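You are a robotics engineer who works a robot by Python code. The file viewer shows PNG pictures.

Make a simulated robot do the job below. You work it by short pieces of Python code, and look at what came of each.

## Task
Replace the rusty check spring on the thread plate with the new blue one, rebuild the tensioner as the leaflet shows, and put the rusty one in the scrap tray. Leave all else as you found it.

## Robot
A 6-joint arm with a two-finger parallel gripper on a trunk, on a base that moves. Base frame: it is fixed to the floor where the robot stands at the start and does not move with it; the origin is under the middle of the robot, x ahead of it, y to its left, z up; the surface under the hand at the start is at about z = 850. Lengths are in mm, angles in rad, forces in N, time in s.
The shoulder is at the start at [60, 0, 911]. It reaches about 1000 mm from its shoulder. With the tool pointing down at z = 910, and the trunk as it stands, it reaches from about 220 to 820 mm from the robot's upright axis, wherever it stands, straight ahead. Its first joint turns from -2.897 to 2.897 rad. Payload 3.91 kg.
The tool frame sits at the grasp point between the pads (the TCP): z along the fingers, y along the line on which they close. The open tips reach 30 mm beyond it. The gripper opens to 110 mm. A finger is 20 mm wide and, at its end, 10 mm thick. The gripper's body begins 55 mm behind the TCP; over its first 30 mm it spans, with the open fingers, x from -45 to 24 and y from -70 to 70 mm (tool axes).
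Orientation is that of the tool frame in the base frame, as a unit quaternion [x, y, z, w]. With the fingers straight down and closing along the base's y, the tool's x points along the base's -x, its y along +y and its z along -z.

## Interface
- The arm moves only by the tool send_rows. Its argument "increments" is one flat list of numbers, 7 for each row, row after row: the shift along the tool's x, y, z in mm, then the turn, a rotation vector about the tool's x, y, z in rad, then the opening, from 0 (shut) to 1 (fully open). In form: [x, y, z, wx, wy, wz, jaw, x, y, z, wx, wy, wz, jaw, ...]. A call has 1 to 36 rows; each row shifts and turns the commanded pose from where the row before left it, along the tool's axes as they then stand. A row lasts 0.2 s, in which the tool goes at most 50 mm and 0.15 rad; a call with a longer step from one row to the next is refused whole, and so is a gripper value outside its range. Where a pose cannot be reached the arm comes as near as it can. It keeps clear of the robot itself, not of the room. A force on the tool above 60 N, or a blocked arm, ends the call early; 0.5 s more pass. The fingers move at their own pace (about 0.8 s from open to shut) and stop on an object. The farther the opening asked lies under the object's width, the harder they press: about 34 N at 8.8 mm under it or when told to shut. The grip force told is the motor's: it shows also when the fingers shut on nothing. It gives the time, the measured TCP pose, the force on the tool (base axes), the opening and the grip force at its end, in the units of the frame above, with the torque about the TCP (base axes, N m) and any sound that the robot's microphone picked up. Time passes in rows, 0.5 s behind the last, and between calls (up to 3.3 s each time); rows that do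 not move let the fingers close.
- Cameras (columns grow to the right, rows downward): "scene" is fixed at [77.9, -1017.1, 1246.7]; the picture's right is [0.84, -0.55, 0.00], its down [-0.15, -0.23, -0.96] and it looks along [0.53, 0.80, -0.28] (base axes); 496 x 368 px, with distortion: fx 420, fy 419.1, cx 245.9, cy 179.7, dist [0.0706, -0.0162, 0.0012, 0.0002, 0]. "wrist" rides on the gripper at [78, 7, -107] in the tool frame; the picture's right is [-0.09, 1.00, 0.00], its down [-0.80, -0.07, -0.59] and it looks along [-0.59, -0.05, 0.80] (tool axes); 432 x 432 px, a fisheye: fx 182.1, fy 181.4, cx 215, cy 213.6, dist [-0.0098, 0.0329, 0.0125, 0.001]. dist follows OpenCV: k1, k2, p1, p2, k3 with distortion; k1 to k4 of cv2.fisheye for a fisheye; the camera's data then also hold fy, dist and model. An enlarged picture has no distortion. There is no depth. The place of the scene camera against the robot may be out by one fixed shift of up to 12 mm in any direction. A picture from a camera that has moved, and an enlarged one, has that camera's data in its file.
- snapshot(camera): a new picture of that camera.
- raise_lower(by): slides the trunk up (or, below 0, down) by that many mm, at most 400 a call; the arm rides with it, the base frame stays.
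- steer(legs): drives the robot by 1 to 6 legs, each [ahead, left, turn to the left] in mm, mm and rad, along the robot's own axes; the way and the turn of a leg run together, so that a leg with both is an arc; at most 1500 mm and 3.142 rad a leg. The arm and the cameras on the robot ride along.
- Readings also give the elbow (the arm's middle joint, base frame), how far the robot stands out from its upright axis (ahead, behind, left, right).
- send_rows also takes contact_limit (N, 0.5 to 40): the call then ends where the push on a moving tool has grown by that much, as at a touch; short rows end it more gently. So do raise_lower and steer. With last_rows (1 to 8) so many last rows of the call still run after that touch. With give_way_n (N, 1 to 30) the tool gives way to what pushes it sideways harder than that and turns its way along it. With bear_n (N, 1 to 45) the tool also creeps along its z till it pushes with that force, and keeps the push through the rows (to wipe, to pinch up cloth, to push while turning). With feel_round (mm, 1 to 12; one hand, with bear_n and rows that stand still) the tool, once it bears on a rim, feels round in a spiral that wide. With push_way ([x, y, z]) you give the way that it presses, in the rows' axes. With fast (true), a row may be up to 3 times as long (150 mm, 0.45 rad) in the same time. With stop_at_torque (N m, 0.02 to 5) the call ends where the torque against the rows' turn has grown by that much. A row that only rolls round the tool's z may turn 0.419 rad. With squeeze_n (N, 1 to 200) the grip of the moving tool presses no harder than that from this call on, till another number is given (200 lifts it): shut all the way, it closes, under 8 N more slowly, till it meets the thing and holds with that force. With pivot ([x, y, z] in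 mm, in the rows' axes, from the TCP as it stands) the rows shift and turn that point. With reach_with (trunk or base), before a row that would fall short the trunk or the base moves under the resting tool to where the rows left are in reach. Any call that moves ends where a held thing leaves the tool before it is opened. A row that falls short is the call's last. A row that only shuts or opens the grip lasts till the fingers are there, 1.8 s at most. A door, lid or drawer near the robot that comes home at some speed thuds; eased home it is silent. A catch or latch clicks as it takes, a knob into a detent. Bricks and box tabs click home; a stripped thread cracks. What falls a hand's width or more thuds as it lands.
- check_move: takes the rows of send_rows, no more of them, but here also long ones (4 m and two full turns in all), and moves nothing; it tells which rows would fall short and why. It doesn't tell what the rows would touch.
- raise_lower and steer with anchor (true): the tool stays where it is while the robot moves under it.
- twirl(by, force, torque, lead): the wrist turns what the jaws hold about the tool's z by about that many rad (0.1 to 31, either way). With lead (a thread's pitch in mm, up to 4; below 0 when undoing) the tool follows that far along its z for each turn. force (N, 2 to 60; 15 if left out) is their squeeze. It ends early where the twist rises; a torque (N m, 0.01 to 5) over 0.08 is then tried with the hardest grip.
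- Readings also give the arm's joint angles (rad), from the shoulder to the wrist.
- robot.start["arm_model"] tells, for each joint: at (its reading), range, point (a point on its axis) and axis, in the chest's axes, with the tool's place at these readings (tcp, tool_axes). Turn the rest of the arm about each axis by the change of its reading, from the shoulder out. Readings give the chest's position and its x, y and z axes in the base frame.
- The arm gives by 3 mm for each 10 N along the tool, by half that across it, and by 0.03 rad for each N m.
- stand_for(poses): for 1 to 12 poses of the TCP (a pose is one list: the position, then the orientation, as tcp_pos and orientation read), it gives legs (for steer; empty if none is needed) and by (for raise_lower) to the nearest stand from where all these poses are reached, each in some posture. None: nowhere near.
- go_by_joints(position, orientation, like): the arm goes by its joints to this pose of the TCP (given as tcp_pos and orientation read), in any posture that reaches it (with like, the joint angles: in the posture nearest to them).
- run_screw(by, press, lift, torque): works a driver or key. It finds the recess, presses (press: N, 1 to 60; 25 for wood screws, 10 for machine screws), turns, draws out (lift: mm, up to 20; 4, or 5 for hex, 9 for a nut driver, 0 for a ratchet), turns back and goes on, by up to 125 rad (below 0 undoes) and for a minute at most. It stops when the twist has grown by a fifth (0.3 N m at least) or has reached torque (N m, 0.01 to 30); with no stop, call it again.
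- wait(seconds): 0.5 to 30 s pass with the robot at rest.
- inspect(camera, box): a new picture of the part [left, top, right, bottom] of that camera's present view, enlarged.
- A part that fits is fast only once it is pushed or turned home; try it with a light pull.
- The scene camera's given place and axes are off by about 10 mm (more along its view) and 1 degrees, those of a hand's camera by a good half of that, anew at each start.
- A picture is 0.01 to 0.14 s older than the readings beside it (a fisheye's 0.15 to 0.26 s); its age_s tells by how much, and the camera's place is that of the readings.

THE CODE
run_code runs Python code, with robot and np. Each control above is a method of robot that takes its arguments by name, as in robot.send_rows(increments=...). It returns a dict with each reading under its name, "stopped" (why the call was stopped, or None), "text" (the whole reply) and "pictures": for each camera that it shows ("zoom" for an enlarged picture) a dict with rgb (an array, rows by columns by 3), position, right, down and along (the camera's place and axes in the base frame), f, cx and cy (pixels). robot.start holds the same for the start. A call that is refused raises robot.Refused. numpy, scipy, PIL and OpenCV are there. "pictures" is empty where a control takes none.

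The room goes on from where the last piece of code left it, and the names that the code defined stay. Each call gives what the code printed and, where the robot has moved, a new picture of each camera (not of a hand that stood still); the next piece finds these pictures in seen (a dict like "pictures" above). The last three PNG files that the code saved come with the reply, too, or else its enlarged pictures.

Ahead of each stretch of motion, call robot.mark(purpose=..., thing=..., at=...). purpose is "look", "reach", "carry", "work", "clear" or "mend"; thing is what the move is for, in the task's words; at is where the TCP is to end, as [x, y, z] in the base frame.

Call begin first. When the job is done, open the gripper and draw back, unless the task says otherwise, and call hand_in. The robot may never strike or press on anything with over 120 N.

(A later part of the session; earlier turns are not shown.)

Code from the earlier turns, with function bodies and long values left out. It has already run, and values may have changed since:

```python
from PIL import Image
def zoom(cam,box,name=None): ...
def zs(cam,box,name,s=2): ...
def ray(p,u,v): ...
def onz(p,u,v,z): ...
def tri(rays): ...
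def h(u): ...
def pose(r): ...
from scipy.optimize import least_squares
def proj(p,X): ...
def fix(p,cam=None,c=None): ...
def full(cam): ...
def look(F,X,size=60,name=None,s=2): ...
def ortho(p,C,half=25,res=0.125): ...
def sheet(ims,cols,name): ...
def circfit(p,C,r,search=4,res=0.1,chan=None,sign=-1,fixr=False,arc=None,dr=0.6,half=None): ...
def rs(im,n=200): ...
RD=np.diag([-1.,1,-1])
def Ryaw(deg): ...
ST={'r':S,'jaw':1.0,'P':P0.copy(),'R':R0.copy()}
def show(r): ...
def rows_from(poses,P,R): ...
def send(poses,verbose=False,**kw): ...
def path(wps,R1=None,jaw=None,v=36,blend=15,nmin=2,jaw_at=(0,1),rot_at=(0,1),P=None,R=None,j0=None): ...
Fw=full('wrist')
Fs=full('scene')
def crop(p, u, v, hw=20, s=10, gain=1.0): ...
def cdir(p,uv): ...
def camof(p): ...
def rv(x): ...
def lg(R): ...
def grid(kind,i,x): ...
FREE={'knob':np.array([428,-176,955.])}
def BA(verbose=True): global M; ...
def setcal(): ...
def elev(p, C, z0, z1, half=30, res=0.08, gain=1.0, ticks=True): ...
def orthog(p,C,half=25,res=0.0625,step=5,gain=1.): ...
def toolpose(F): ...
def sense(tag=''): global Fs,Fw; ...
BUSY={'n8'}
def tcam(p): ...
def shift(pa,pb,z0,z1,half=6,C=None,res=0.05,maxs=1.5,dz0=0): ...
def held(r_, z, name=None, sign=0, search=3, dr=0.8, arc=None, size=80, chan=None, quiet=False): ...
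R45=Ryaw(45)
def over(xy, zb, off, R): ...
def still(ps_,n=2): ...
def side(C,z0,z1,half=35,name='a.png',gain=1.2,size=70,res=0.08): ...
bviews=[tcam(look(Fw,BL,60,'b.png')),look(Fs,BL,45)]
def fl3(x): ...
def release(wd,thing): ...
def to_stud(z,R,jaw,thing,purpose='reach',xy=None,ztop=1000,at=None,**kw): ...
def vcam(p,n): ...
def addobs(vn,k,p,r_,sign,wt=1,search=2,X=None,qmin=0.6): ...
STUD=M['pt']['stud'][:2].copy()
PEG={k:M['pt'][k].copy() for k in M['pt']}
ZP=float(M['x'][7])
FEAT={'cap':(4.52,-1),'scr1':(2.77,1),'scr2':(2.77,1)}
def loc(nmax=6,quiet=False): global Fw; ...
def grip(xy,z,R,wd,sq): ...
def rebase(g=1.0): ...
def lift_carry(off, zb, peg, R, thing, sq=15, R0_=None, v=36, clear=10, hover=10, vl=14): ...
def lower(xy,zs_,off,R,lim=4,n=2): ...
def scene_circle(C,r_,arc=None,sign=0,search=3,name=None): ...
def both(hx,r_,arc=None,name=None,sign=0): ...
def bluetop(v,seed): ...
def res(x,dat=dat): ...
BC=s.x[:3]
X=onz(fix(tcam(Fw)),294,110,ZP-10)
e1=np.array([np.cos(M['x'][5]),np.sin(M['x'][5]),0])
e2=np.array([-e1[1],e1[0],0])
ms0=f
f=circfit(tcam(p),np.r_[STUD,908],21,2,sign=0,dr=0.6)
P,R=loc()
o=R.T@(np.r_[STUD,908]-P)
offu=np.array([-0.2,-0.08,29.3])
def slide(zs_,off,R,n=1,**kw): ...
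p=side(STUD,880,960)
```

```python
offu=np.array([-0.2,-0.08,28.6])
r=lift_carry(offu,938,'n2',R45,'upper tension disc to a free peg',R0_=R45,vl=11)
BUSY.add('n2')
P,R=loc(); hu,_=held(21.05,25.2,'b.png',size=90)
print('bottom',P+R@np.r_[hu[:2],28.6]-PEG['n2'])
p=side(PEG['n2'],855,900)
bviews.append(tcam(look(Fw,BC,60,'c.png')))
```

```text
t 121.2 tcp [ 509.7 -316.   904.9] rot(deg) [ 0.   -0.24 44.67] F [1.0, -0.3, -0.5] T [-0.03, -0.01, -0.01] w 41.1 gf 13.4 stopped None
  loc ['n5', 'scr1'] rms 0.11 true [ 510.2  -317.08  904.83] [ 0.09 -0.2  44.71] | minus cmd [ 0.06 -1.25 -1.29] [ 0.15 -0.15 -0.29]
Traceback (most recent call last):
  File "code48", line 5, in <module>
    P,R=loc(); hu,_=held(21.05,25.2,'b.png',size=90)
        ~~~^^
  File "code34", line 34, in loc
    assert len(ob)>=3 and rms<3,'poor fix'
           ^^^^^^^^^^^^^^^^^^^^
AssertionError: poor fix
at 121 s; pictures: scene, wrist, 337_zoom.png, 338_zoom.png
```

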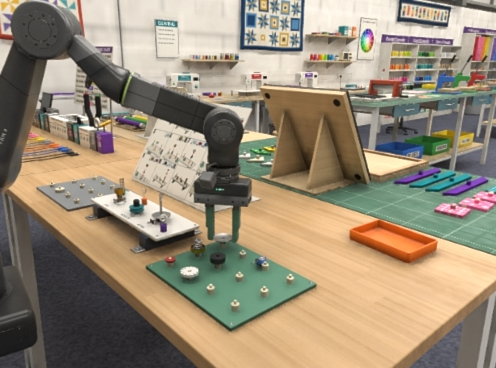

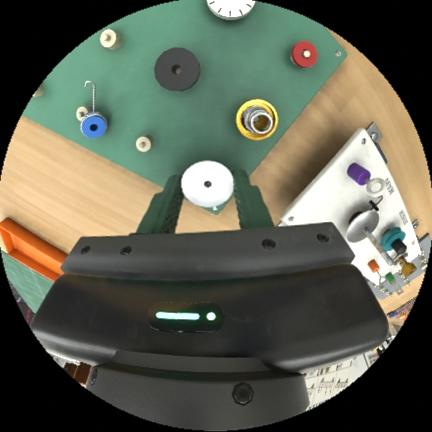

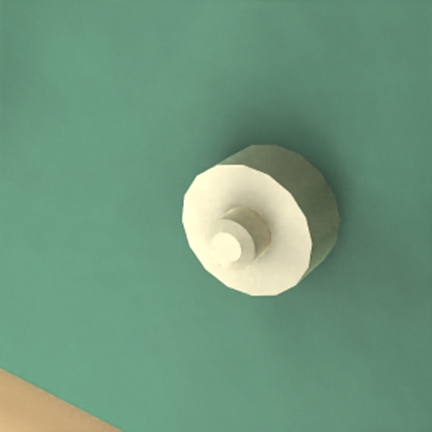

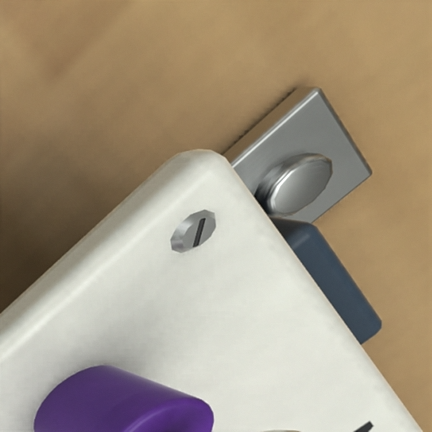

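```python
def loc(nmax=6,nmin=3):
    global Fw
    Fw=full('wrist'); P,R=toolpose(Fw); q=fix(Fw); c=[]
    for k,X in M['pt'].items():
        if k in BUSY or (k in FREE and k not in FEAT) or k[0]=='g': continue
        u,v=proj(q,X)[0]
        if np.hypot(u-215,v-214)>209 or v>228-(u-215)*0.07: continue
        t=R.T@(X-P); o=M['ttc']; d=t-o; e=o+d*(30-o[2])/d[2]
        if d[2]>0 and e[0]<12 and abs(e[1])<ST['r']['grip_width']/2+12+max(0,10-e[0])*0.5: continue
        c.append((np.linalg.norm(X-q['position']),k))
    c.sort(); ob=[]
    for _,k in c:
        if len(ob)>=nmax: break
        for size in (44,24):
            try:
                p=look(Fw,M['pt'][k],size)
                f=circfit(p,M['pt'][k],FEAT[k][0],4.5,sign=FEAT[k][1],chan=[.33]*3,dr=0.5) if k in FEAT else circfit(p,M['pt'][k],6.45,4.5)
            except Exception as ex: continue
            if f['q']>0.65 and abs(f['r']-(FEAT[k][0] if k in FEAT else 6.47))<0.2: ob.append((k,f)); break
    D=[cdir(f['p'],f['uv']) for k,f in ob]
    def res(x):
        Rt=rv(x[:3])@R; Pt=P+x[3:]; C=Pt+Rt@M['ttc']; RC=Rt@M['Rtc']; e=[]
        for (k,f),d in zip(ob,D):
            v=RC.T@(M['pt'][k]-C); e.append((v/np.linalg.norm(v)-d)/2.5e-4)
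        return np.r_[np.ravel(e),x[:3]/0.002,x[3:]/1.0]
    s=least_squares(res,np.zeros(6),loss='soft_l1',f_scale=2,x_scale=[.001]*3+[.3]*3)
    Pt,Rt=P+s.x[3:],rv(s.x[:3])@R; ST['T']=(Pt,Rt)
    rms=np.sqrt(np.mean(s.fun[:-6]**2)*3) if ob else 99
    print('  loc',[k for k,f in ob],'rms %.2f'%rms,'true',Pt,np.degrees(lg(Rt@RD.T)),'| minus cmd',Pt-ST['P'],np.degrees(lg(Rt@ST['R'].T)))
    assert len(ob)>=nmin and rms<3.5,'poor fix'
    return Pt,Rt
P,R=loc(); hu,_=held(21.05,25.2,'b.png',size=90)
print('bottom',P+R@np.r_[hu[:2],28.6]-PEG['n2'])
p=side(PEG['n2'],855,900)
bviews.append(tcam(look(Fw,BC+[-8,-8,0],60,'c.png')))
X=ms0['X']; p=tcam(look(Fw,X,24)); f=circfit(p,X,2.09,3,sign=-1,chan=[.33]*3,dr=0.4); print(f['X'],f['r'],f['q']); print(tri([ray(fix(f['p']),*f['uv']),ray(fix(ms0['p']),*ms0['uv'])]))
```

```text
loc ['n5', 'scr2', 'n7', 'scr1'] rms 1.74 true [ 510.24 -317.04  904.65] [ 0.1  -0.12 44.76] | minus cmd [ 0.1  -1.21 -1.47] [ 0.14 -0.07 -0.24]
held [-0.25 -0.08 25.2 ] r 21.10 q 0.91 by size [-0.11 -0.06 24.92]
bottom [ 0.18 -1.11  8.53]
[ 351.2  -311.15  857.52] 2.0825159610895487 0.975
(array([ 352.17, -311.61,  858.91]), [0.039637370440069805, 0.03963737044007172])
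at 121 s; pictures: b.png, a.png, c.png
```

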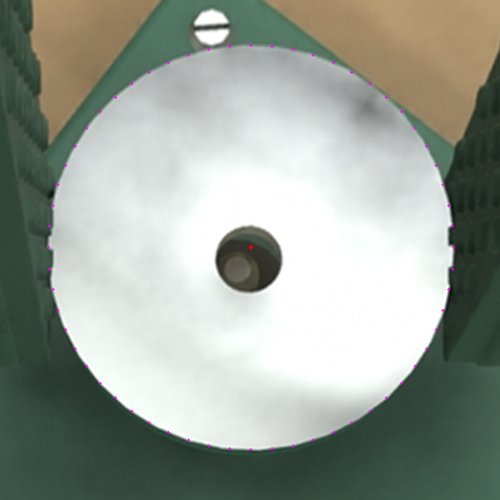

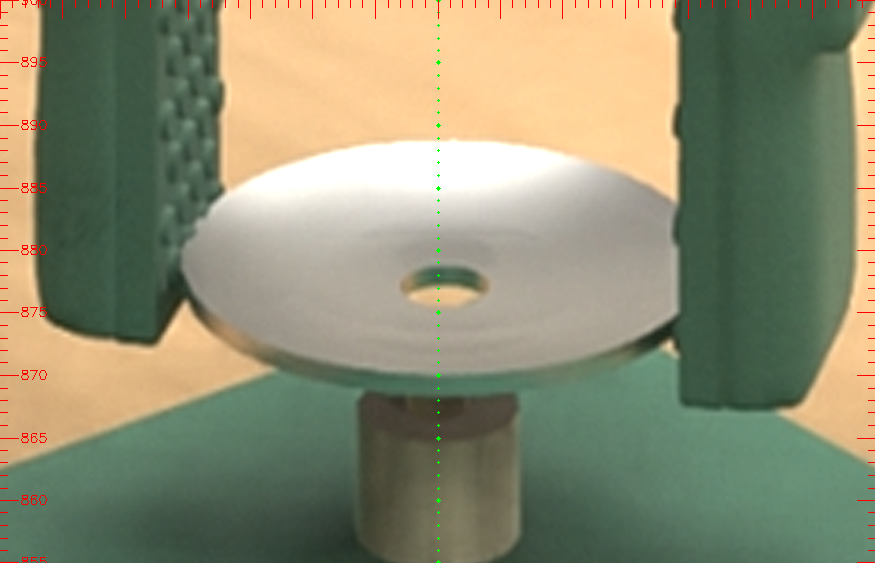

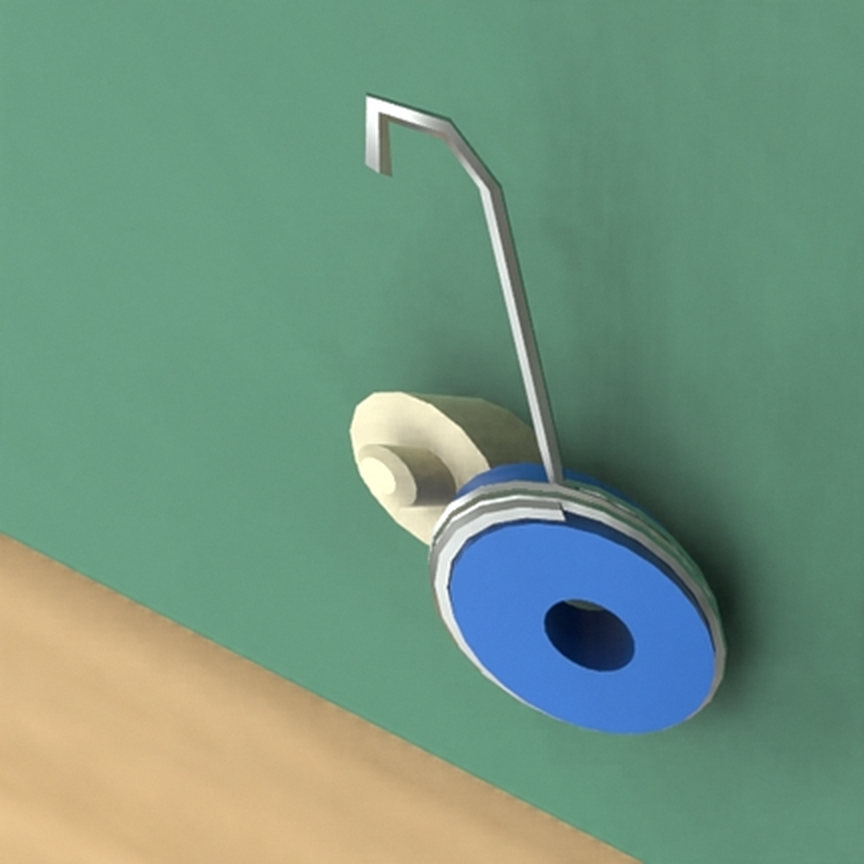

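```python
M['pt']['ms0']=np.array([352.05,-311.5,858.6]); FEAT['ms0']=(2.08,-1); FREE['ms0']=M['pt']['ms0']
# the other corner screws of the mat, by its symmetry
d=M['pt']['ms0']-PEG['n0']; a_,b_=d@e1,d@e2
for k,pg,sa,sb in [('ms2','n2',-1,1),('ms9','n9',1,-1),('ms11','n11',-1,-1)]: print(k,PEG[pg]+sa*a_*e1+sb*b_*e2+[0,0,d[2]])
X=PEG['n2']-a_*e1+b_*e2+[0,0,d[2]]; f=circfit(tcam(look(Fw,X,44)),X,2.09,5,sign=-1,chan=[.33]*3,dr=0.4); print(f['X'],f['r'],f['q'])
rebase(0.75)
r=lower(PEG['n2'],ZP+np.array([8.3,6.5,3.5,1,-0.2]),offu,R45,lim=3)
P,R=loc()
print('bottom',P+R@offu-PEG['n2'], r.get('mean force'))
p=side(PEG['n2'],855,900)
```

```text
ms2 [ 535.34 -288.24  858.6 ]
ms9 [ 382.35 -550.24  858.6 ]
ms11 [ 565.64 -526.97  858.6 ]
[ 535.06 -288.26  858.6 ] 2.0746878300600353 0.9
t 122.7 tcp [ 509.  -315.9  896.8] rot(deg) [ 0.12 -0.24 45.18] F [0.1, -1.3, 0.0] T [-0.01, 0.0, -0.01] w 41.1 gf 13.4 stopped None
  loc ['n5', 'scr1', 'ms0'] rms 0.32 true [ 510.   -315.57  896.55] [ 0.11 -0.16 45.22] | minus cmd [-0.15  0.26  0.62] [ 0.16 -0.11  0.22]
bottom [-0.09  0.34  0.42] [0.18, 0.09, -0.45]
at 123 s; pictures: scene, wrist, a.png
```

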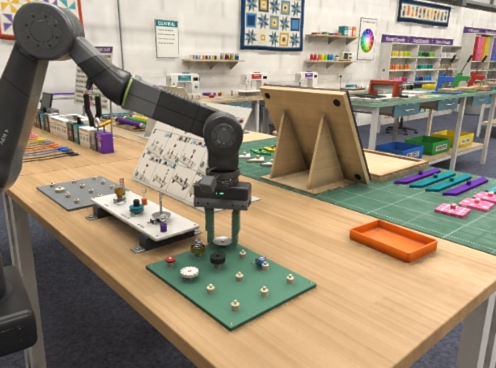

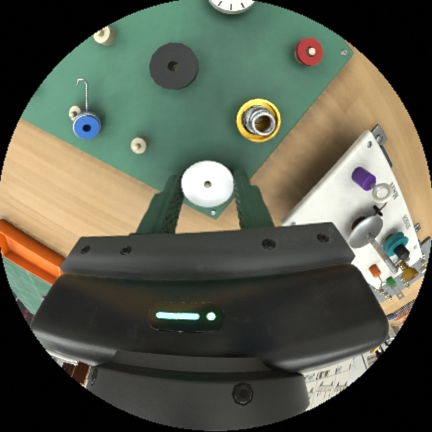

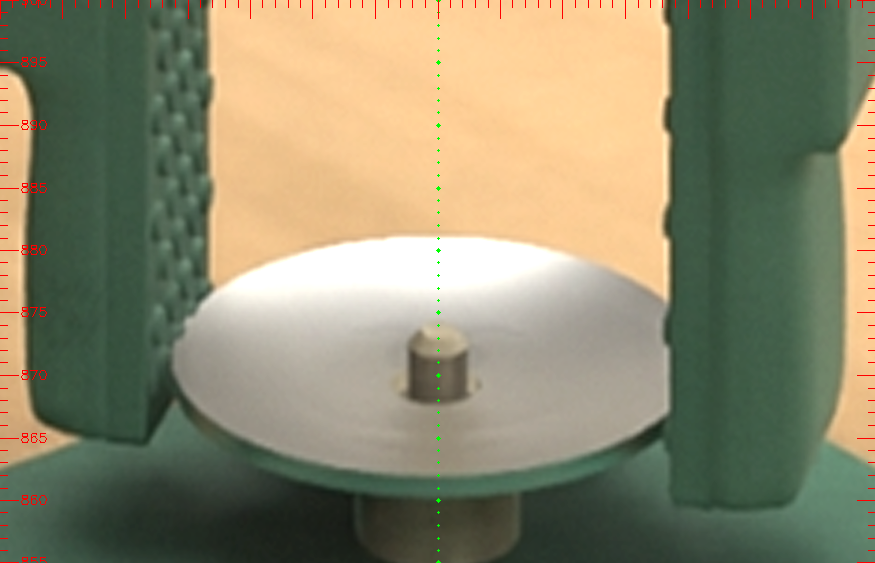

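```python
M['pt']['ms2']=np.array([535.06,-288.26,858.6]); M['pt']['ms9']=np.array([382.35,-550.24,858.6]); M['pt']['ms11']=np.array([565.4,-527.0,858.6])
for k in ('ms2','ms9','ms11'): FEAT[k]=(2.08,-1); FREE[k]=M['pt'][k]
rebase(0.5)
release(52,'upper tension disc')
r=to_stud(927.6,R45,52,'lower tension disc')
P,R=loc(); print('tips',P+R@[0,0,30]-np.r_[STUD,0])
p=side(STUD,880,945)
p=look(Fw,[*STUD,902],80,'b.png')
f=circfit(tcam(p),np.r_[STUD,902],21,2,sign=0,dr=0.6); print(f['X'],f['r'],f['q'])
```

```text
t 123.5 tcp [ 510.5 -313.9  896. ] rot(deg) [ 0.    0.12 45.18] F [0.8, -0.2, 0.7] T [0.0, -0.03, 0.04] w 52.0 gf 0.1 stopped None
t 126.6 tcp [ 432.  -177.9  928.1] rot(deg) [ 0.    0.12 45.18] F [0.4, 0.3, -0.5] T [0.0, -0.02, 0.0] w 52.0 gf 0.2 stopped None
  loc ['scr1', 'scr2', 'ms2', 'n5'] rms 0.57 true [ 431.83 -177.18  928.35] [ 0.04  0.13 45.3 ] | minus cmd [-0.41  0.99  0.75] [-0.01  0.13  0.3 ]
tips [ -0.48   0.98 898.35]
[ 432.41 -177.89  902.  ] 21.101749372686267 0.8333333333333334
at 127 s; pictures: scene, wrist, a.png, b.png
```

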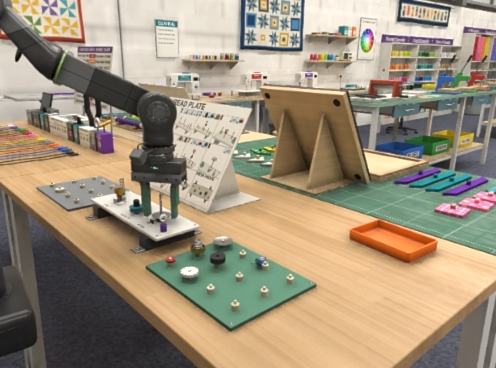

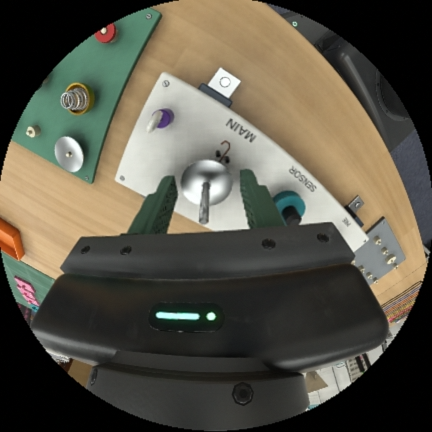

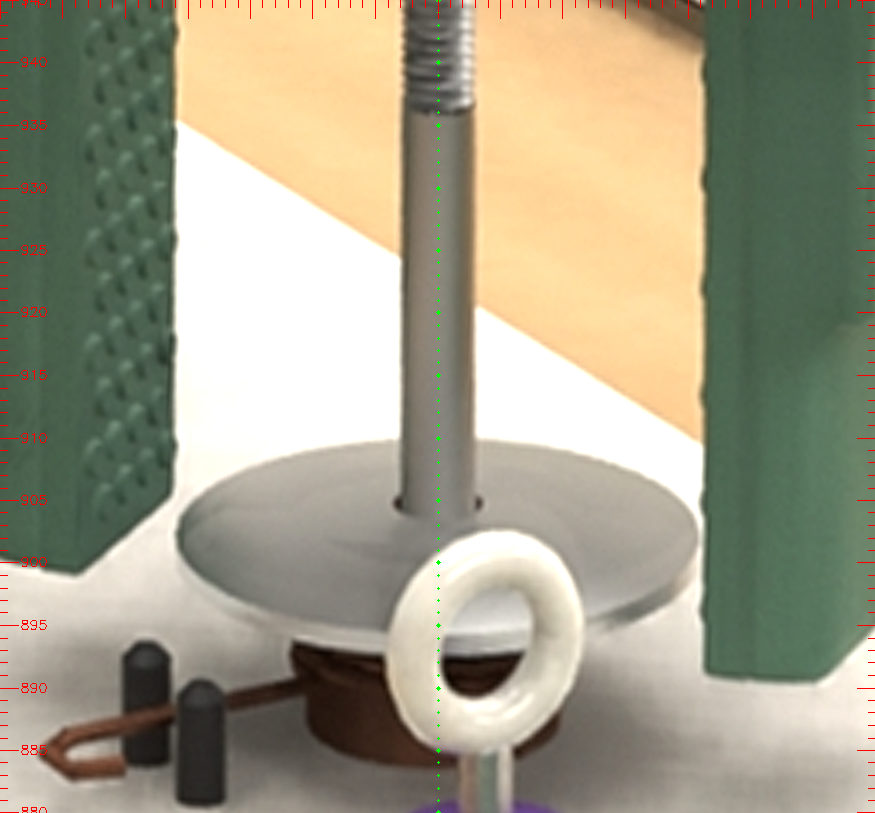

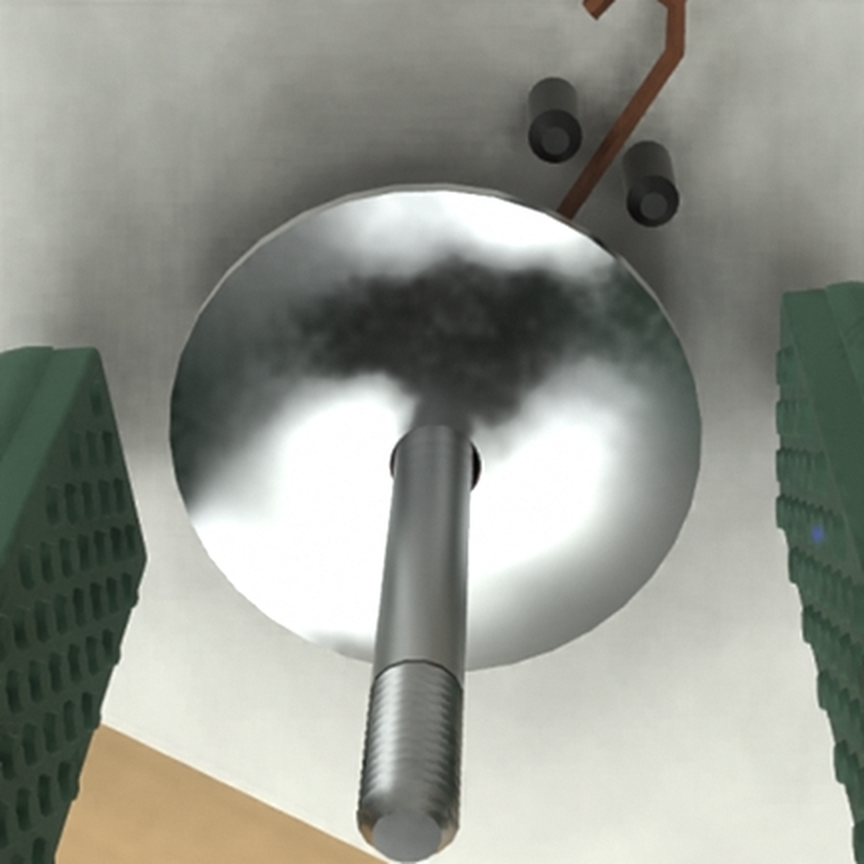

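```python
pinview=tcam(p); pinscene=look(Fs,[410,-180,893],40)
rebase(0.7)
r=grip(STUD,927.0,R45,42,7)
P,R=loc()
o=R.T@(np.r_[STUD,902]-P); print('rim top in tool, if unmoved',o); zl=o[2]
hl,_=held(21.1,zl,size=90)
rebase(0.6)
offl=np.array([hl[0],hl[1],zl-1.3])
robot.mark(purpose='carry',thing='lower tension disc to a free peg',at=fl3(over(PEG['n6'],ZP,offl,R45)))
r=slide([903.4,905.5,912,922,931,935],offl,R45,0,squeeze_n=15)
p=side(STUD,880,960)
```

```text
t 128.1 tcp [ 432.5 -178.7  927. ] rot(deg) [ 0.24  0.24 44.67] F [0.1, -0.1, 1.5] T [0.01, -0.01, -0.05] w 41.0 gf 6.9 stopped None
  loc ['scr1', 'scr2', 'ms0', 'ms2', 'n5'] rms 2.07 true [ 432.8  -178.14  927.81] [ 0.17  0.25 44.7 ] | minus cmd [0.56 0.03 0.81] [ 0.06  0.29 -0.3 ]
rim top in tool, if unmoved [ 0.34  0.26 25.81]
held [ 0.01 -0.05 25.81] r 21.12 q 0.59 by size [ 0.09 -0.04 25.67]
t 129.7 tcp [ 431.9 -179.7  959.1] rot(deg) [-0.24 -0.12 44.67] F [0.4, -0.2, -0.3] T [-0.02, 0.01, -0.02] w 41.0 gf 13.4 stopped None
at 130 s; pictures: scene, wrist, a.png
```

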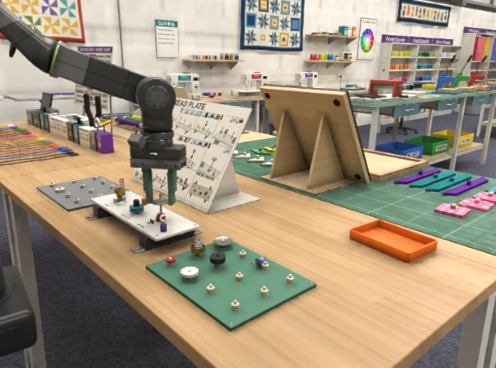

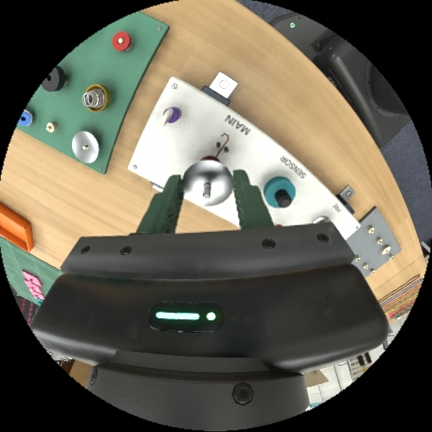

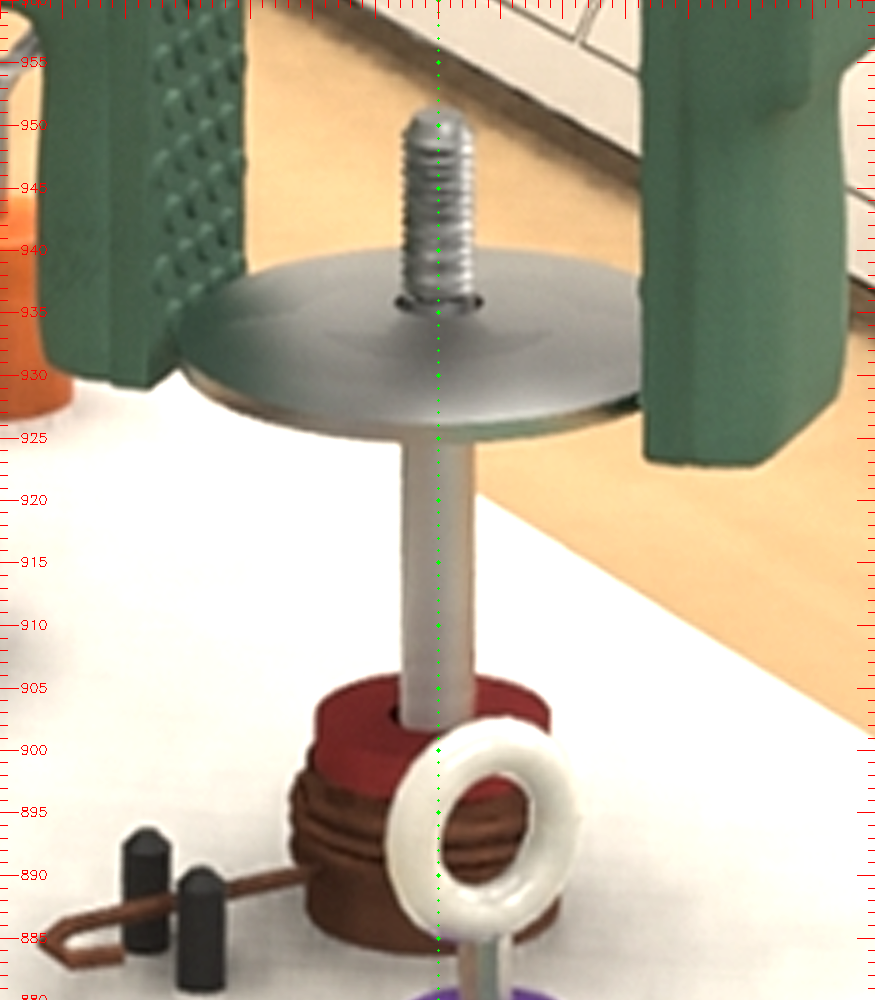

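```python
r=lift_carry(offl,937,'n6',R45,'lower tension disc to a free peg',R0_=R45,vl=12,clear=12)
BUSY.add('n6')
P,R=loc(); hl,_=held(21.1,zl,'b.png',size=90)
print('bottom',P+R@np.r_[hl[:2],offl[2]]-PEG['n6'])
p=side(PEG['n6'],855,900)
```

```text
t 133.4 tcp [ 398.9 -460.5  902.6] rot(deg) [-0.24 -0.12 44.67] F [0.3, 0.2, 0.1] T [0.0, 0.02, 0.02] w 41.0 gf 12.8 stopped None
  loc ['n9', 'ms9', 'n10'] rms 0.77 true [ 399.07 -460.03  902.91] [-0.23  0.09 44.69] | minus cmd [-0.17 -0.96  0.87] [-0.24 -0.   -0.31]
held [ 0.01 -0.07 25.81] r 21.09 q 0.82 by size [-0.02 -0.07 25.86]
bottom [-0.15 -1.07 10.87]
at 133 s; pictures: scene, wrist, b.png, a.png
```

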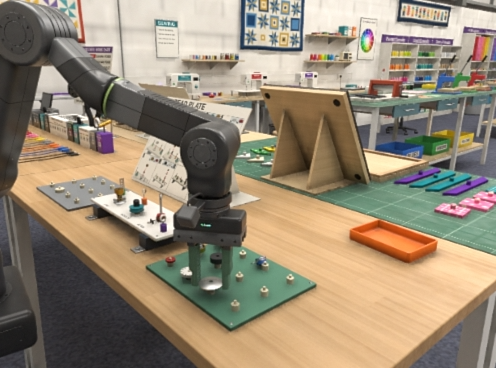

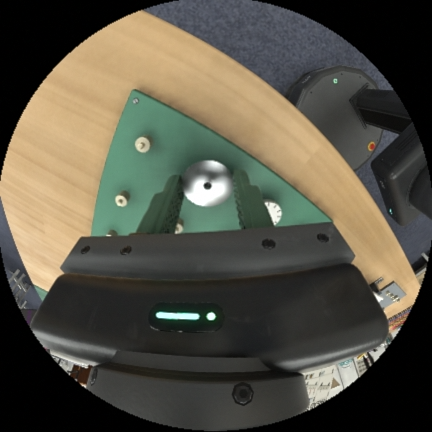

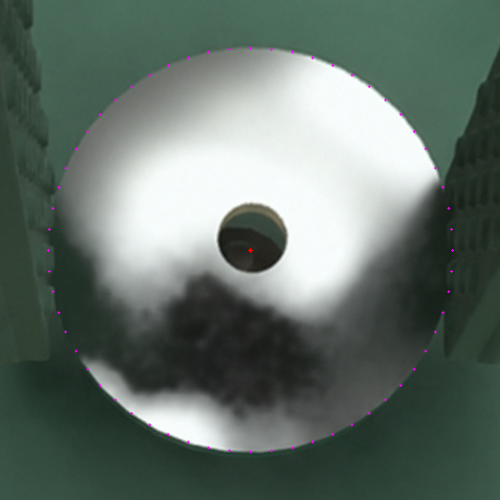

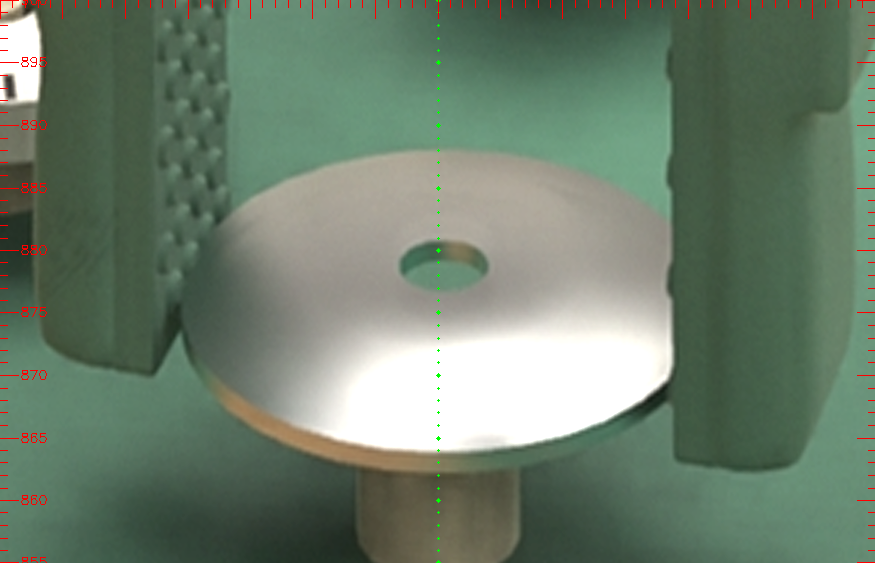

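```python
rebase(0.75)
r=lower(PEG['n6'],ZP+np.array([9,6.5,3.5,1,-0.3]),offl,R45,lim=3)
P,R=loc()
b=P+R@offl-PEG['n6']; print('bottom',b, r.get('mean force'))
p=side(PEG['n6'],855,900)
```

```text
t 135.0 tcp [ 398.8 -458.8  892.5] rot(deg) [-0.12 -0.12 45.28] F [0.3, 0.7, 2.8] T [0.02, 0.0, 0.01] w 41.0 gf 13.0 stopped None
  loc ['n9', 'ms9', 'n10'] rms 0.81 true [ 399.02 -458.79  892.7 ] [-0.19  0.1  45.19] | minus cmd [-0.23  0.28  0.96] [-0.2   0.02  0.19]
bottom [-0.23  0.2   0.66] [0.2, 0.68, 2.41]
at 135 s; pictures: scene, wrist, a.png
```

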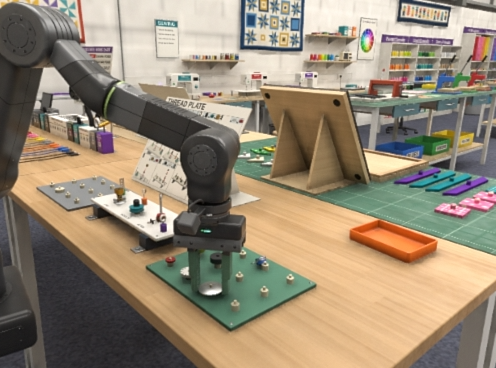

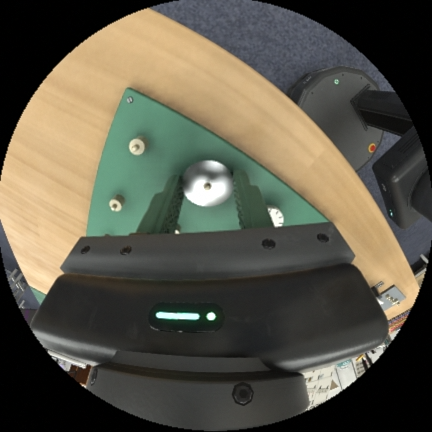

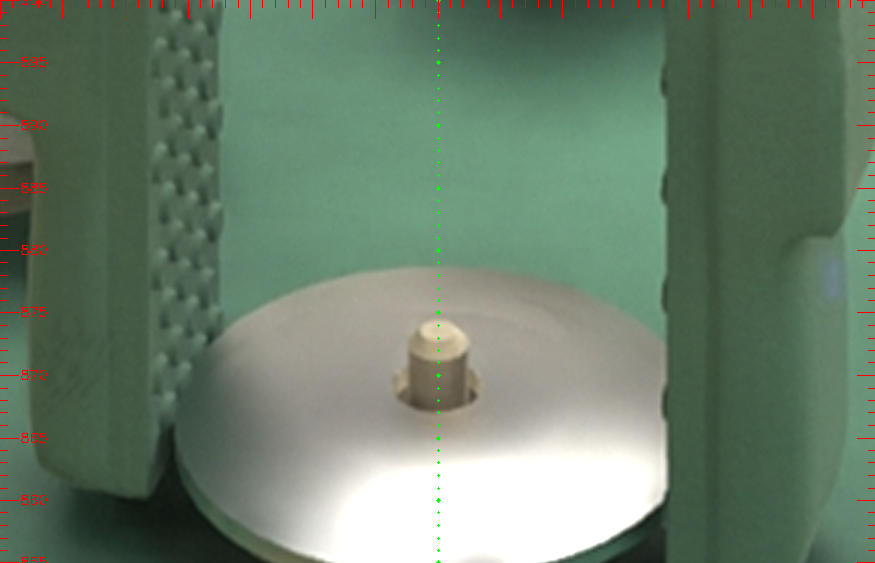

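```python
rebase(0.3)
release(52,'lower tension disc')
r=to_stud(922,R45,32,'rusty check spring',xy=STUD+[0.3,-0.7])
P,R=loc(); print('tips',P+R@[0,0,30]-np.r_[STUD,0])
p=side(STUD,878,930)
p=tcam(look(Fw,[STUD[0]-6,STUD[1],897],70,'b.png'))
Image.fromarray(orthog(p,np.r_[STUD,891.8],40,0.1)).save('c.png')
f=circfit(p,np.r_[STUD,902.7],9.5,2,sign=0,dr=0.6); print(f['X'],f['r'],f['q'])
```

```text
t 135.8 tcp [ 399.4 -459.6  891.1] rot(deg) [ 0.   -0.12 45.28] F [0.1, 0.1, -0.8] T [0.0, -0.01, -0.02] w 52.1 gf 0.0 stopped None
t 140.2 tcp [ 432.6 -177.5  922.1] rot(deg) [-0.24 -0.12 45.03] F [-1.0, -0.6, -0.4] T [-0.02, 0.02, -0.01] w 31.8 gf 0.1 stopped None
  loc ['scr1', 'scr2', 'ms2', 'n5'] rms 0.77 true [ 432.83 -178.38  921.89] [-0.14 -0.15 45.19] | minus cmd [ 0.29  0.49 -0.11] [-0.07 -0.19  0.19]
tips [  0.68  -0.25 891.89]
[ 431.9  -177.96  902.7 ] 9.547071965404417 0.625
at 140 s; pictures: scene, wrist, a.png, b.png, c.png
```

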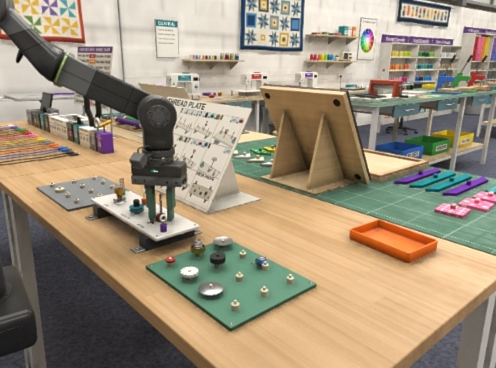

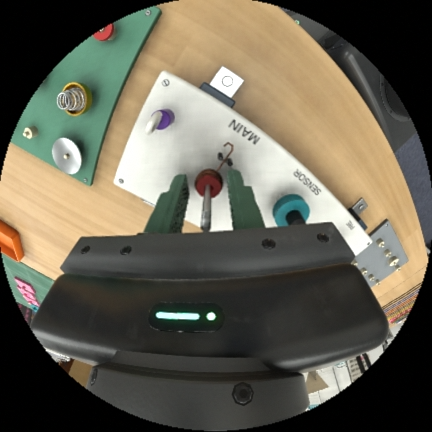

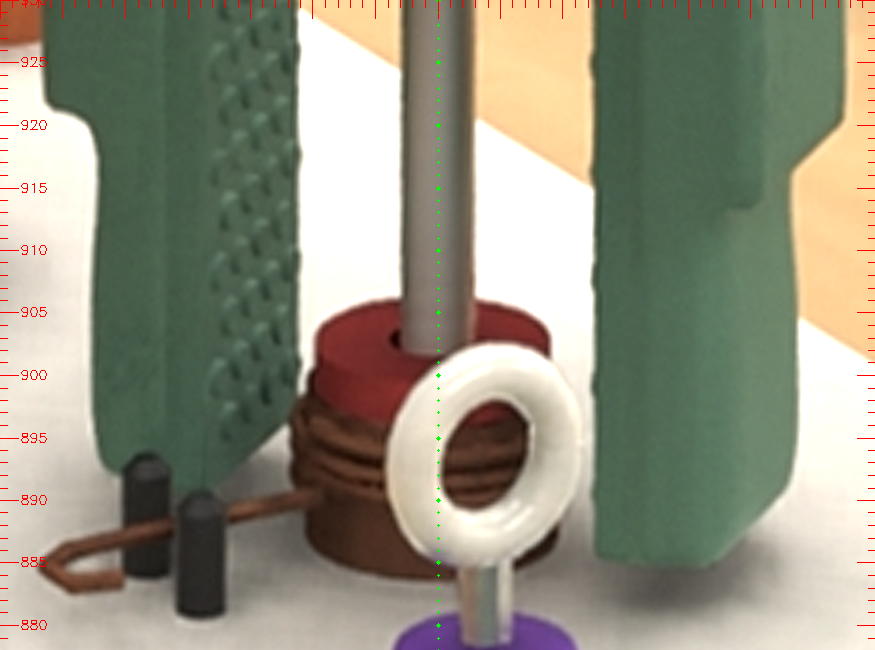

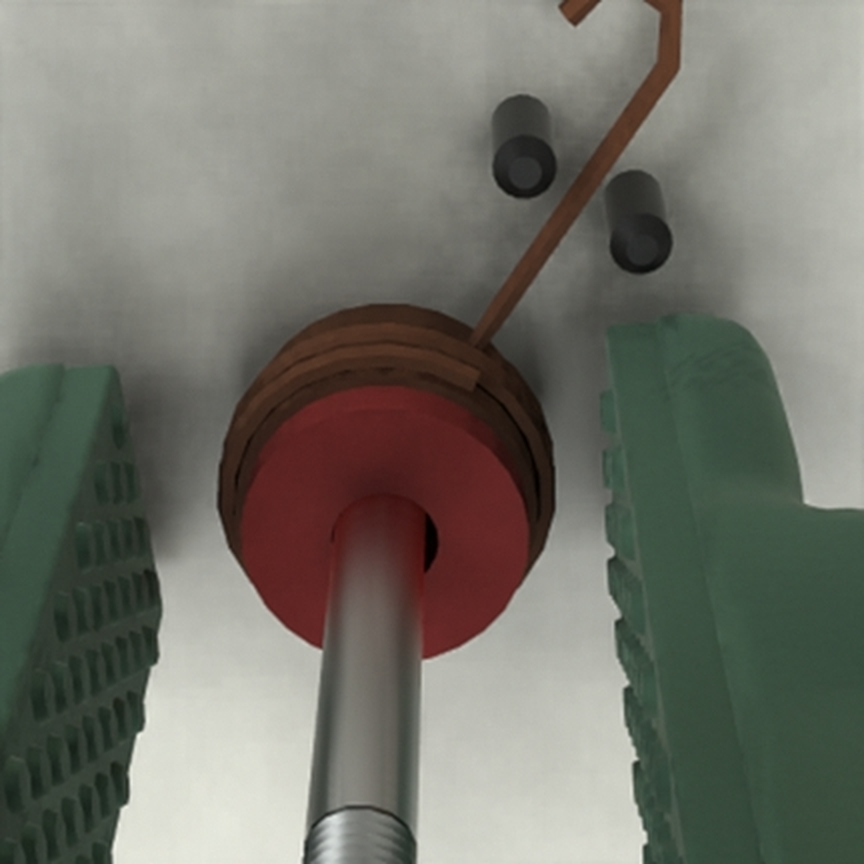

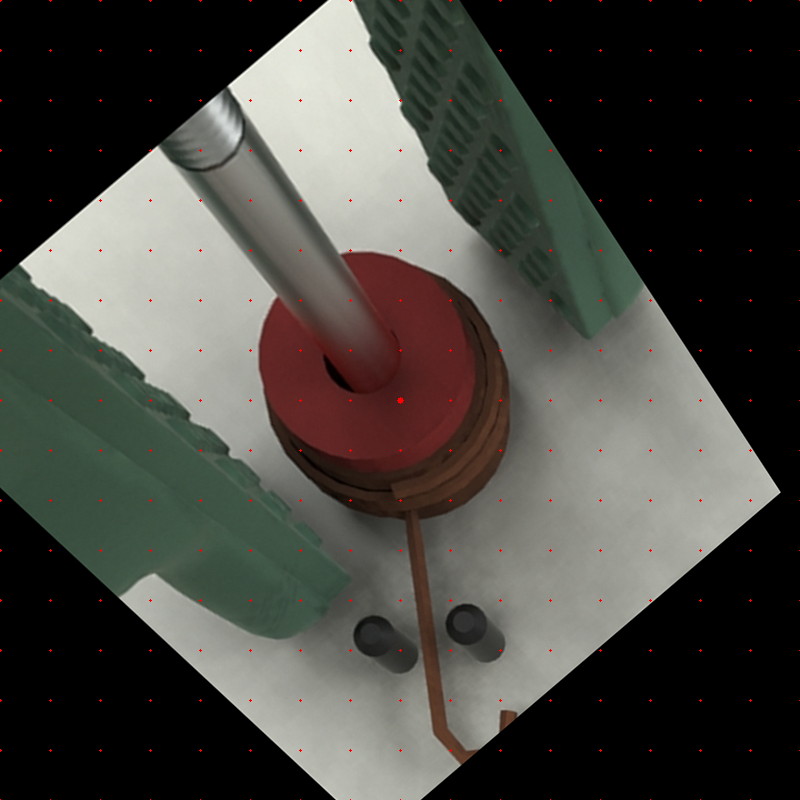

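```python
pr=p; ps2=look(Fs,[412,-180,893],40)
for uv,sz in [((525,173),(-23.4,893.3)),((641,248),(-18.9,890.2))]:
    q=fix(ps2); d=STUD-q['position'][:2]; d/=np.linalg.norm(d); X=np.r_[STUD+sz[0]*np.array([d[1],-d[0]]),sz[1]]; dd=X-q['position']
    Y,e=tri([ray(fix(pr),h(uv[0]),h(uv[1])),(q['position'],dd/np.linalg.norm(dd))]); v=Y[:2]-STUD; print(Y,e,np.hypot(*v),np.degrees(np.arctan2(v[1],v[0]))%360)
rebase(0.7)
r=grip(STUD,921.8,R45,22,7)
P,R=loc()
o=R.T@(np.r_[STUD,902.7]-P); print('felt top in tool, if unmoved',o); zr=o[2]
hr,_=held(9.55,zr,'b.png',size=70)
rebase(0.6)
offr=np.array([o[0],-0.07,zr+15.0])
robot.mark(purpose='carry',thing='rusty check spring, with the felt on it, to a free peg',at=fl3(over(PEG['n7'],ZP,offr,R45)))
r=slide([888,890,895,903,912,920,924],offr,R45,0,squeeze_n=15)
p=side(STUD,880,960)
```

```text
[ 406.14 -186.14  900.33] [1.923259652675021, 1.9232596526749632] 27.289441259317424 196.98525945787287
[ 410.64 -176.11  892.39] [1.9905476269229032, 1.99054762692296] 21.699992300305176 174.55957564485203
t 141.5 tcp [ 431.4 -179.5  922. ] rot(deg) [-0.12 -0.12 45.03] F [-0.4, -0.4, 0.1] T [0.01, 0.0, 0.01] w 22.3 gf 9.3 stopped None
  loc ['scr1', 'scr2', 'ms2', 'n5'] rms 0.41 true [ 431.79 -177.72  922.01] [-0.05  0.01 45.18] | minus cmd [-0.45  0.44  0.21] [-0.05 -0.01  0.18]
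felt top in tool, if unmoved [-0.02 -0.62 19.31]
held [-0.66 -0.99 19.31] r 9.57 q 0.71 by size [-0.49 -0.96 19.  ]
t 143.3 tcp [ 430.6 -179.1  958.6] rot(deg) [-0.12 -0.12 45.03] F [0.4, -0.6, -1.1] T [-0.03, -0.03, -0.01] w 22.1 gf 13.2 stopped None
at 143 s; pictures: scene, wrist, b.png, a.png
```

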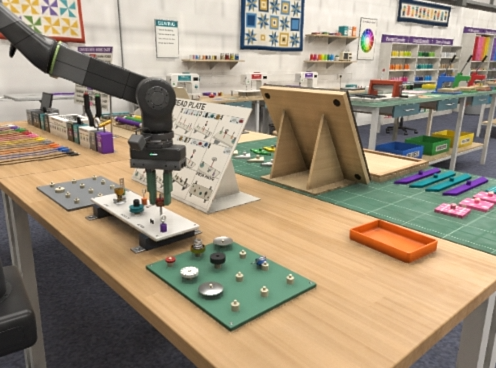

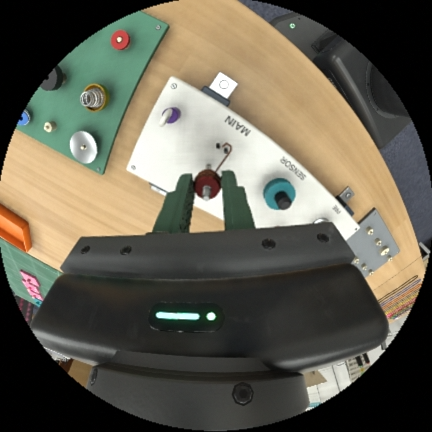

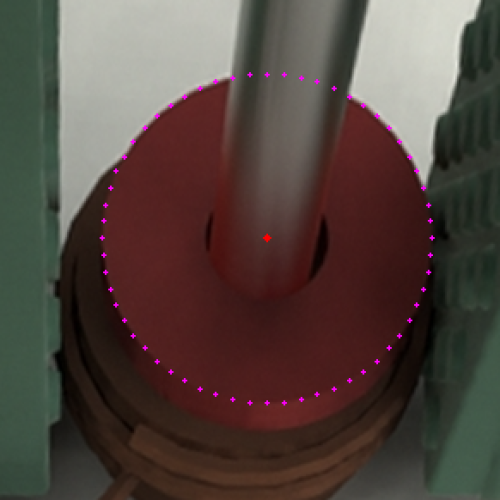

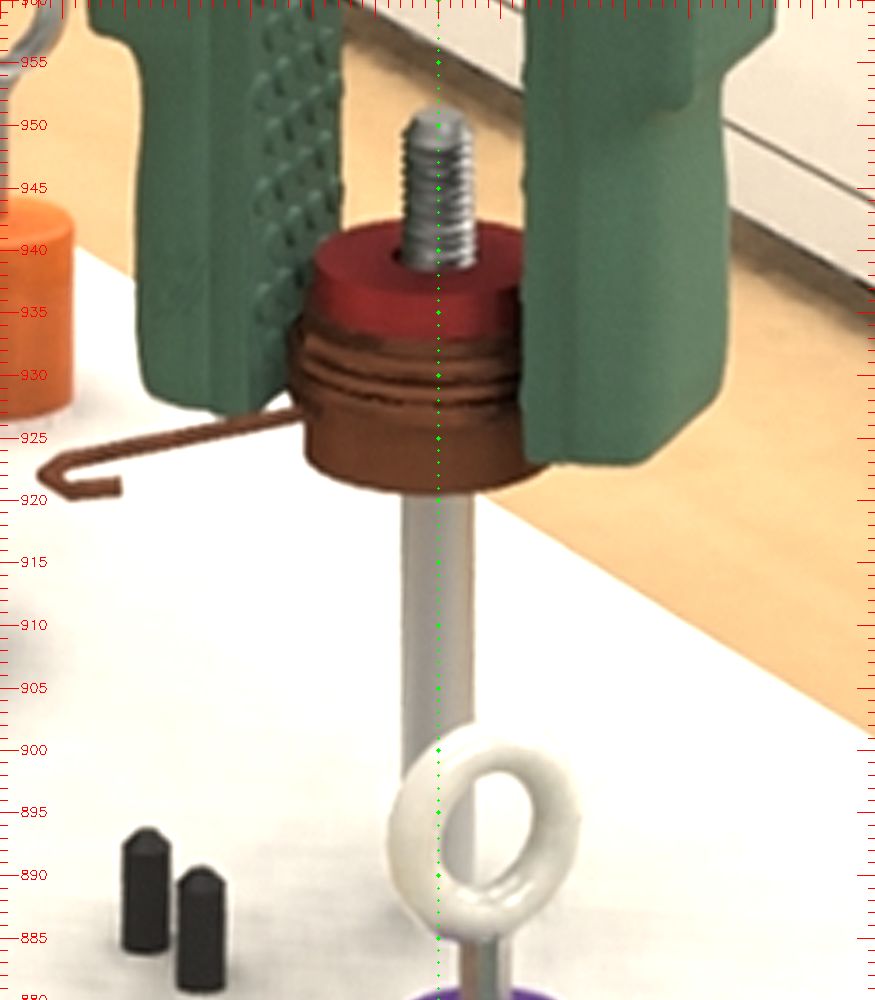

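```python
PINS=[]
for uv,sz in [((641,248),(-23.4,893.3)),((525,173),(-18.9,890.2))]:
    q=fix(ps2); d=STUD-q['position'][:2]; d/=np.linalg.norm(d); X=np.r_[STUD+sz[0]*np.array([d[1],-d[0]]),sz[1]]; dd=X-q['position']
    Y,e=tri([ray(fix(pr),h(uv[0]),h(uv[1])),(q['position'],dd/np.linalg.norm(dd))]); v=Y[:2]-STUD; print(Y,e,np.hypot(*v),np.degrees(np.arctan2(v[1],v[0]))%360); PINS.append(Y)
r=lift_carry(offr,927,'n7',R45,'rusty check spring, with the felt on it, to a free peg',R0_=R45,vl=11,clear=10,v=32)
BUSY.add('n7')
P,R=loc(); hr,_=held(9.55,zr,'b.png',size=70)
print('bottom',P+R@offr-PEG['n7'])
p=side(PEG['n7'],850,905)
bviews.append(tcam(look(Fw,BC+[-8,-8,0],60,'c.png')))
```

```text
[ 407.73 -176.83  896.44] [0.03911643990547165, 0.03911643990543601] 24.544373787253907 176.87422286407985
[ 409.01 -185.64  896.33] [0.021821386820281227, 0.021821386820262915] 24.402972499236206 197.8442002785096
t 147.3 tcp [ 461.6 -453.1  909.8] rot(deg) [ 0.35 -0.12 44.77] F [0.2, 0.5, -0.1] T [0.03, -0.01, 0.02] w 22.1 gf 13.5 stopped None
  loc ['n9', 'n10', 'ms9', 'n11', 'ms11'] rms 1.13 true [ 461.6  -451.54  910.87] [ 0.05  0.12 44.65] | minus cmd [-1.22 -0.54 -0.96] [ 0.    0.13 -0.35]
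held [-0.41 -0.4  19.31] r 9.58 q 0.78 by size [-0.2  -0.36 18.93]
bottom [-1.29 -0.54  9.04]
at 147 s; pictures: scene, wrist, b.png, a.png, c.png
```

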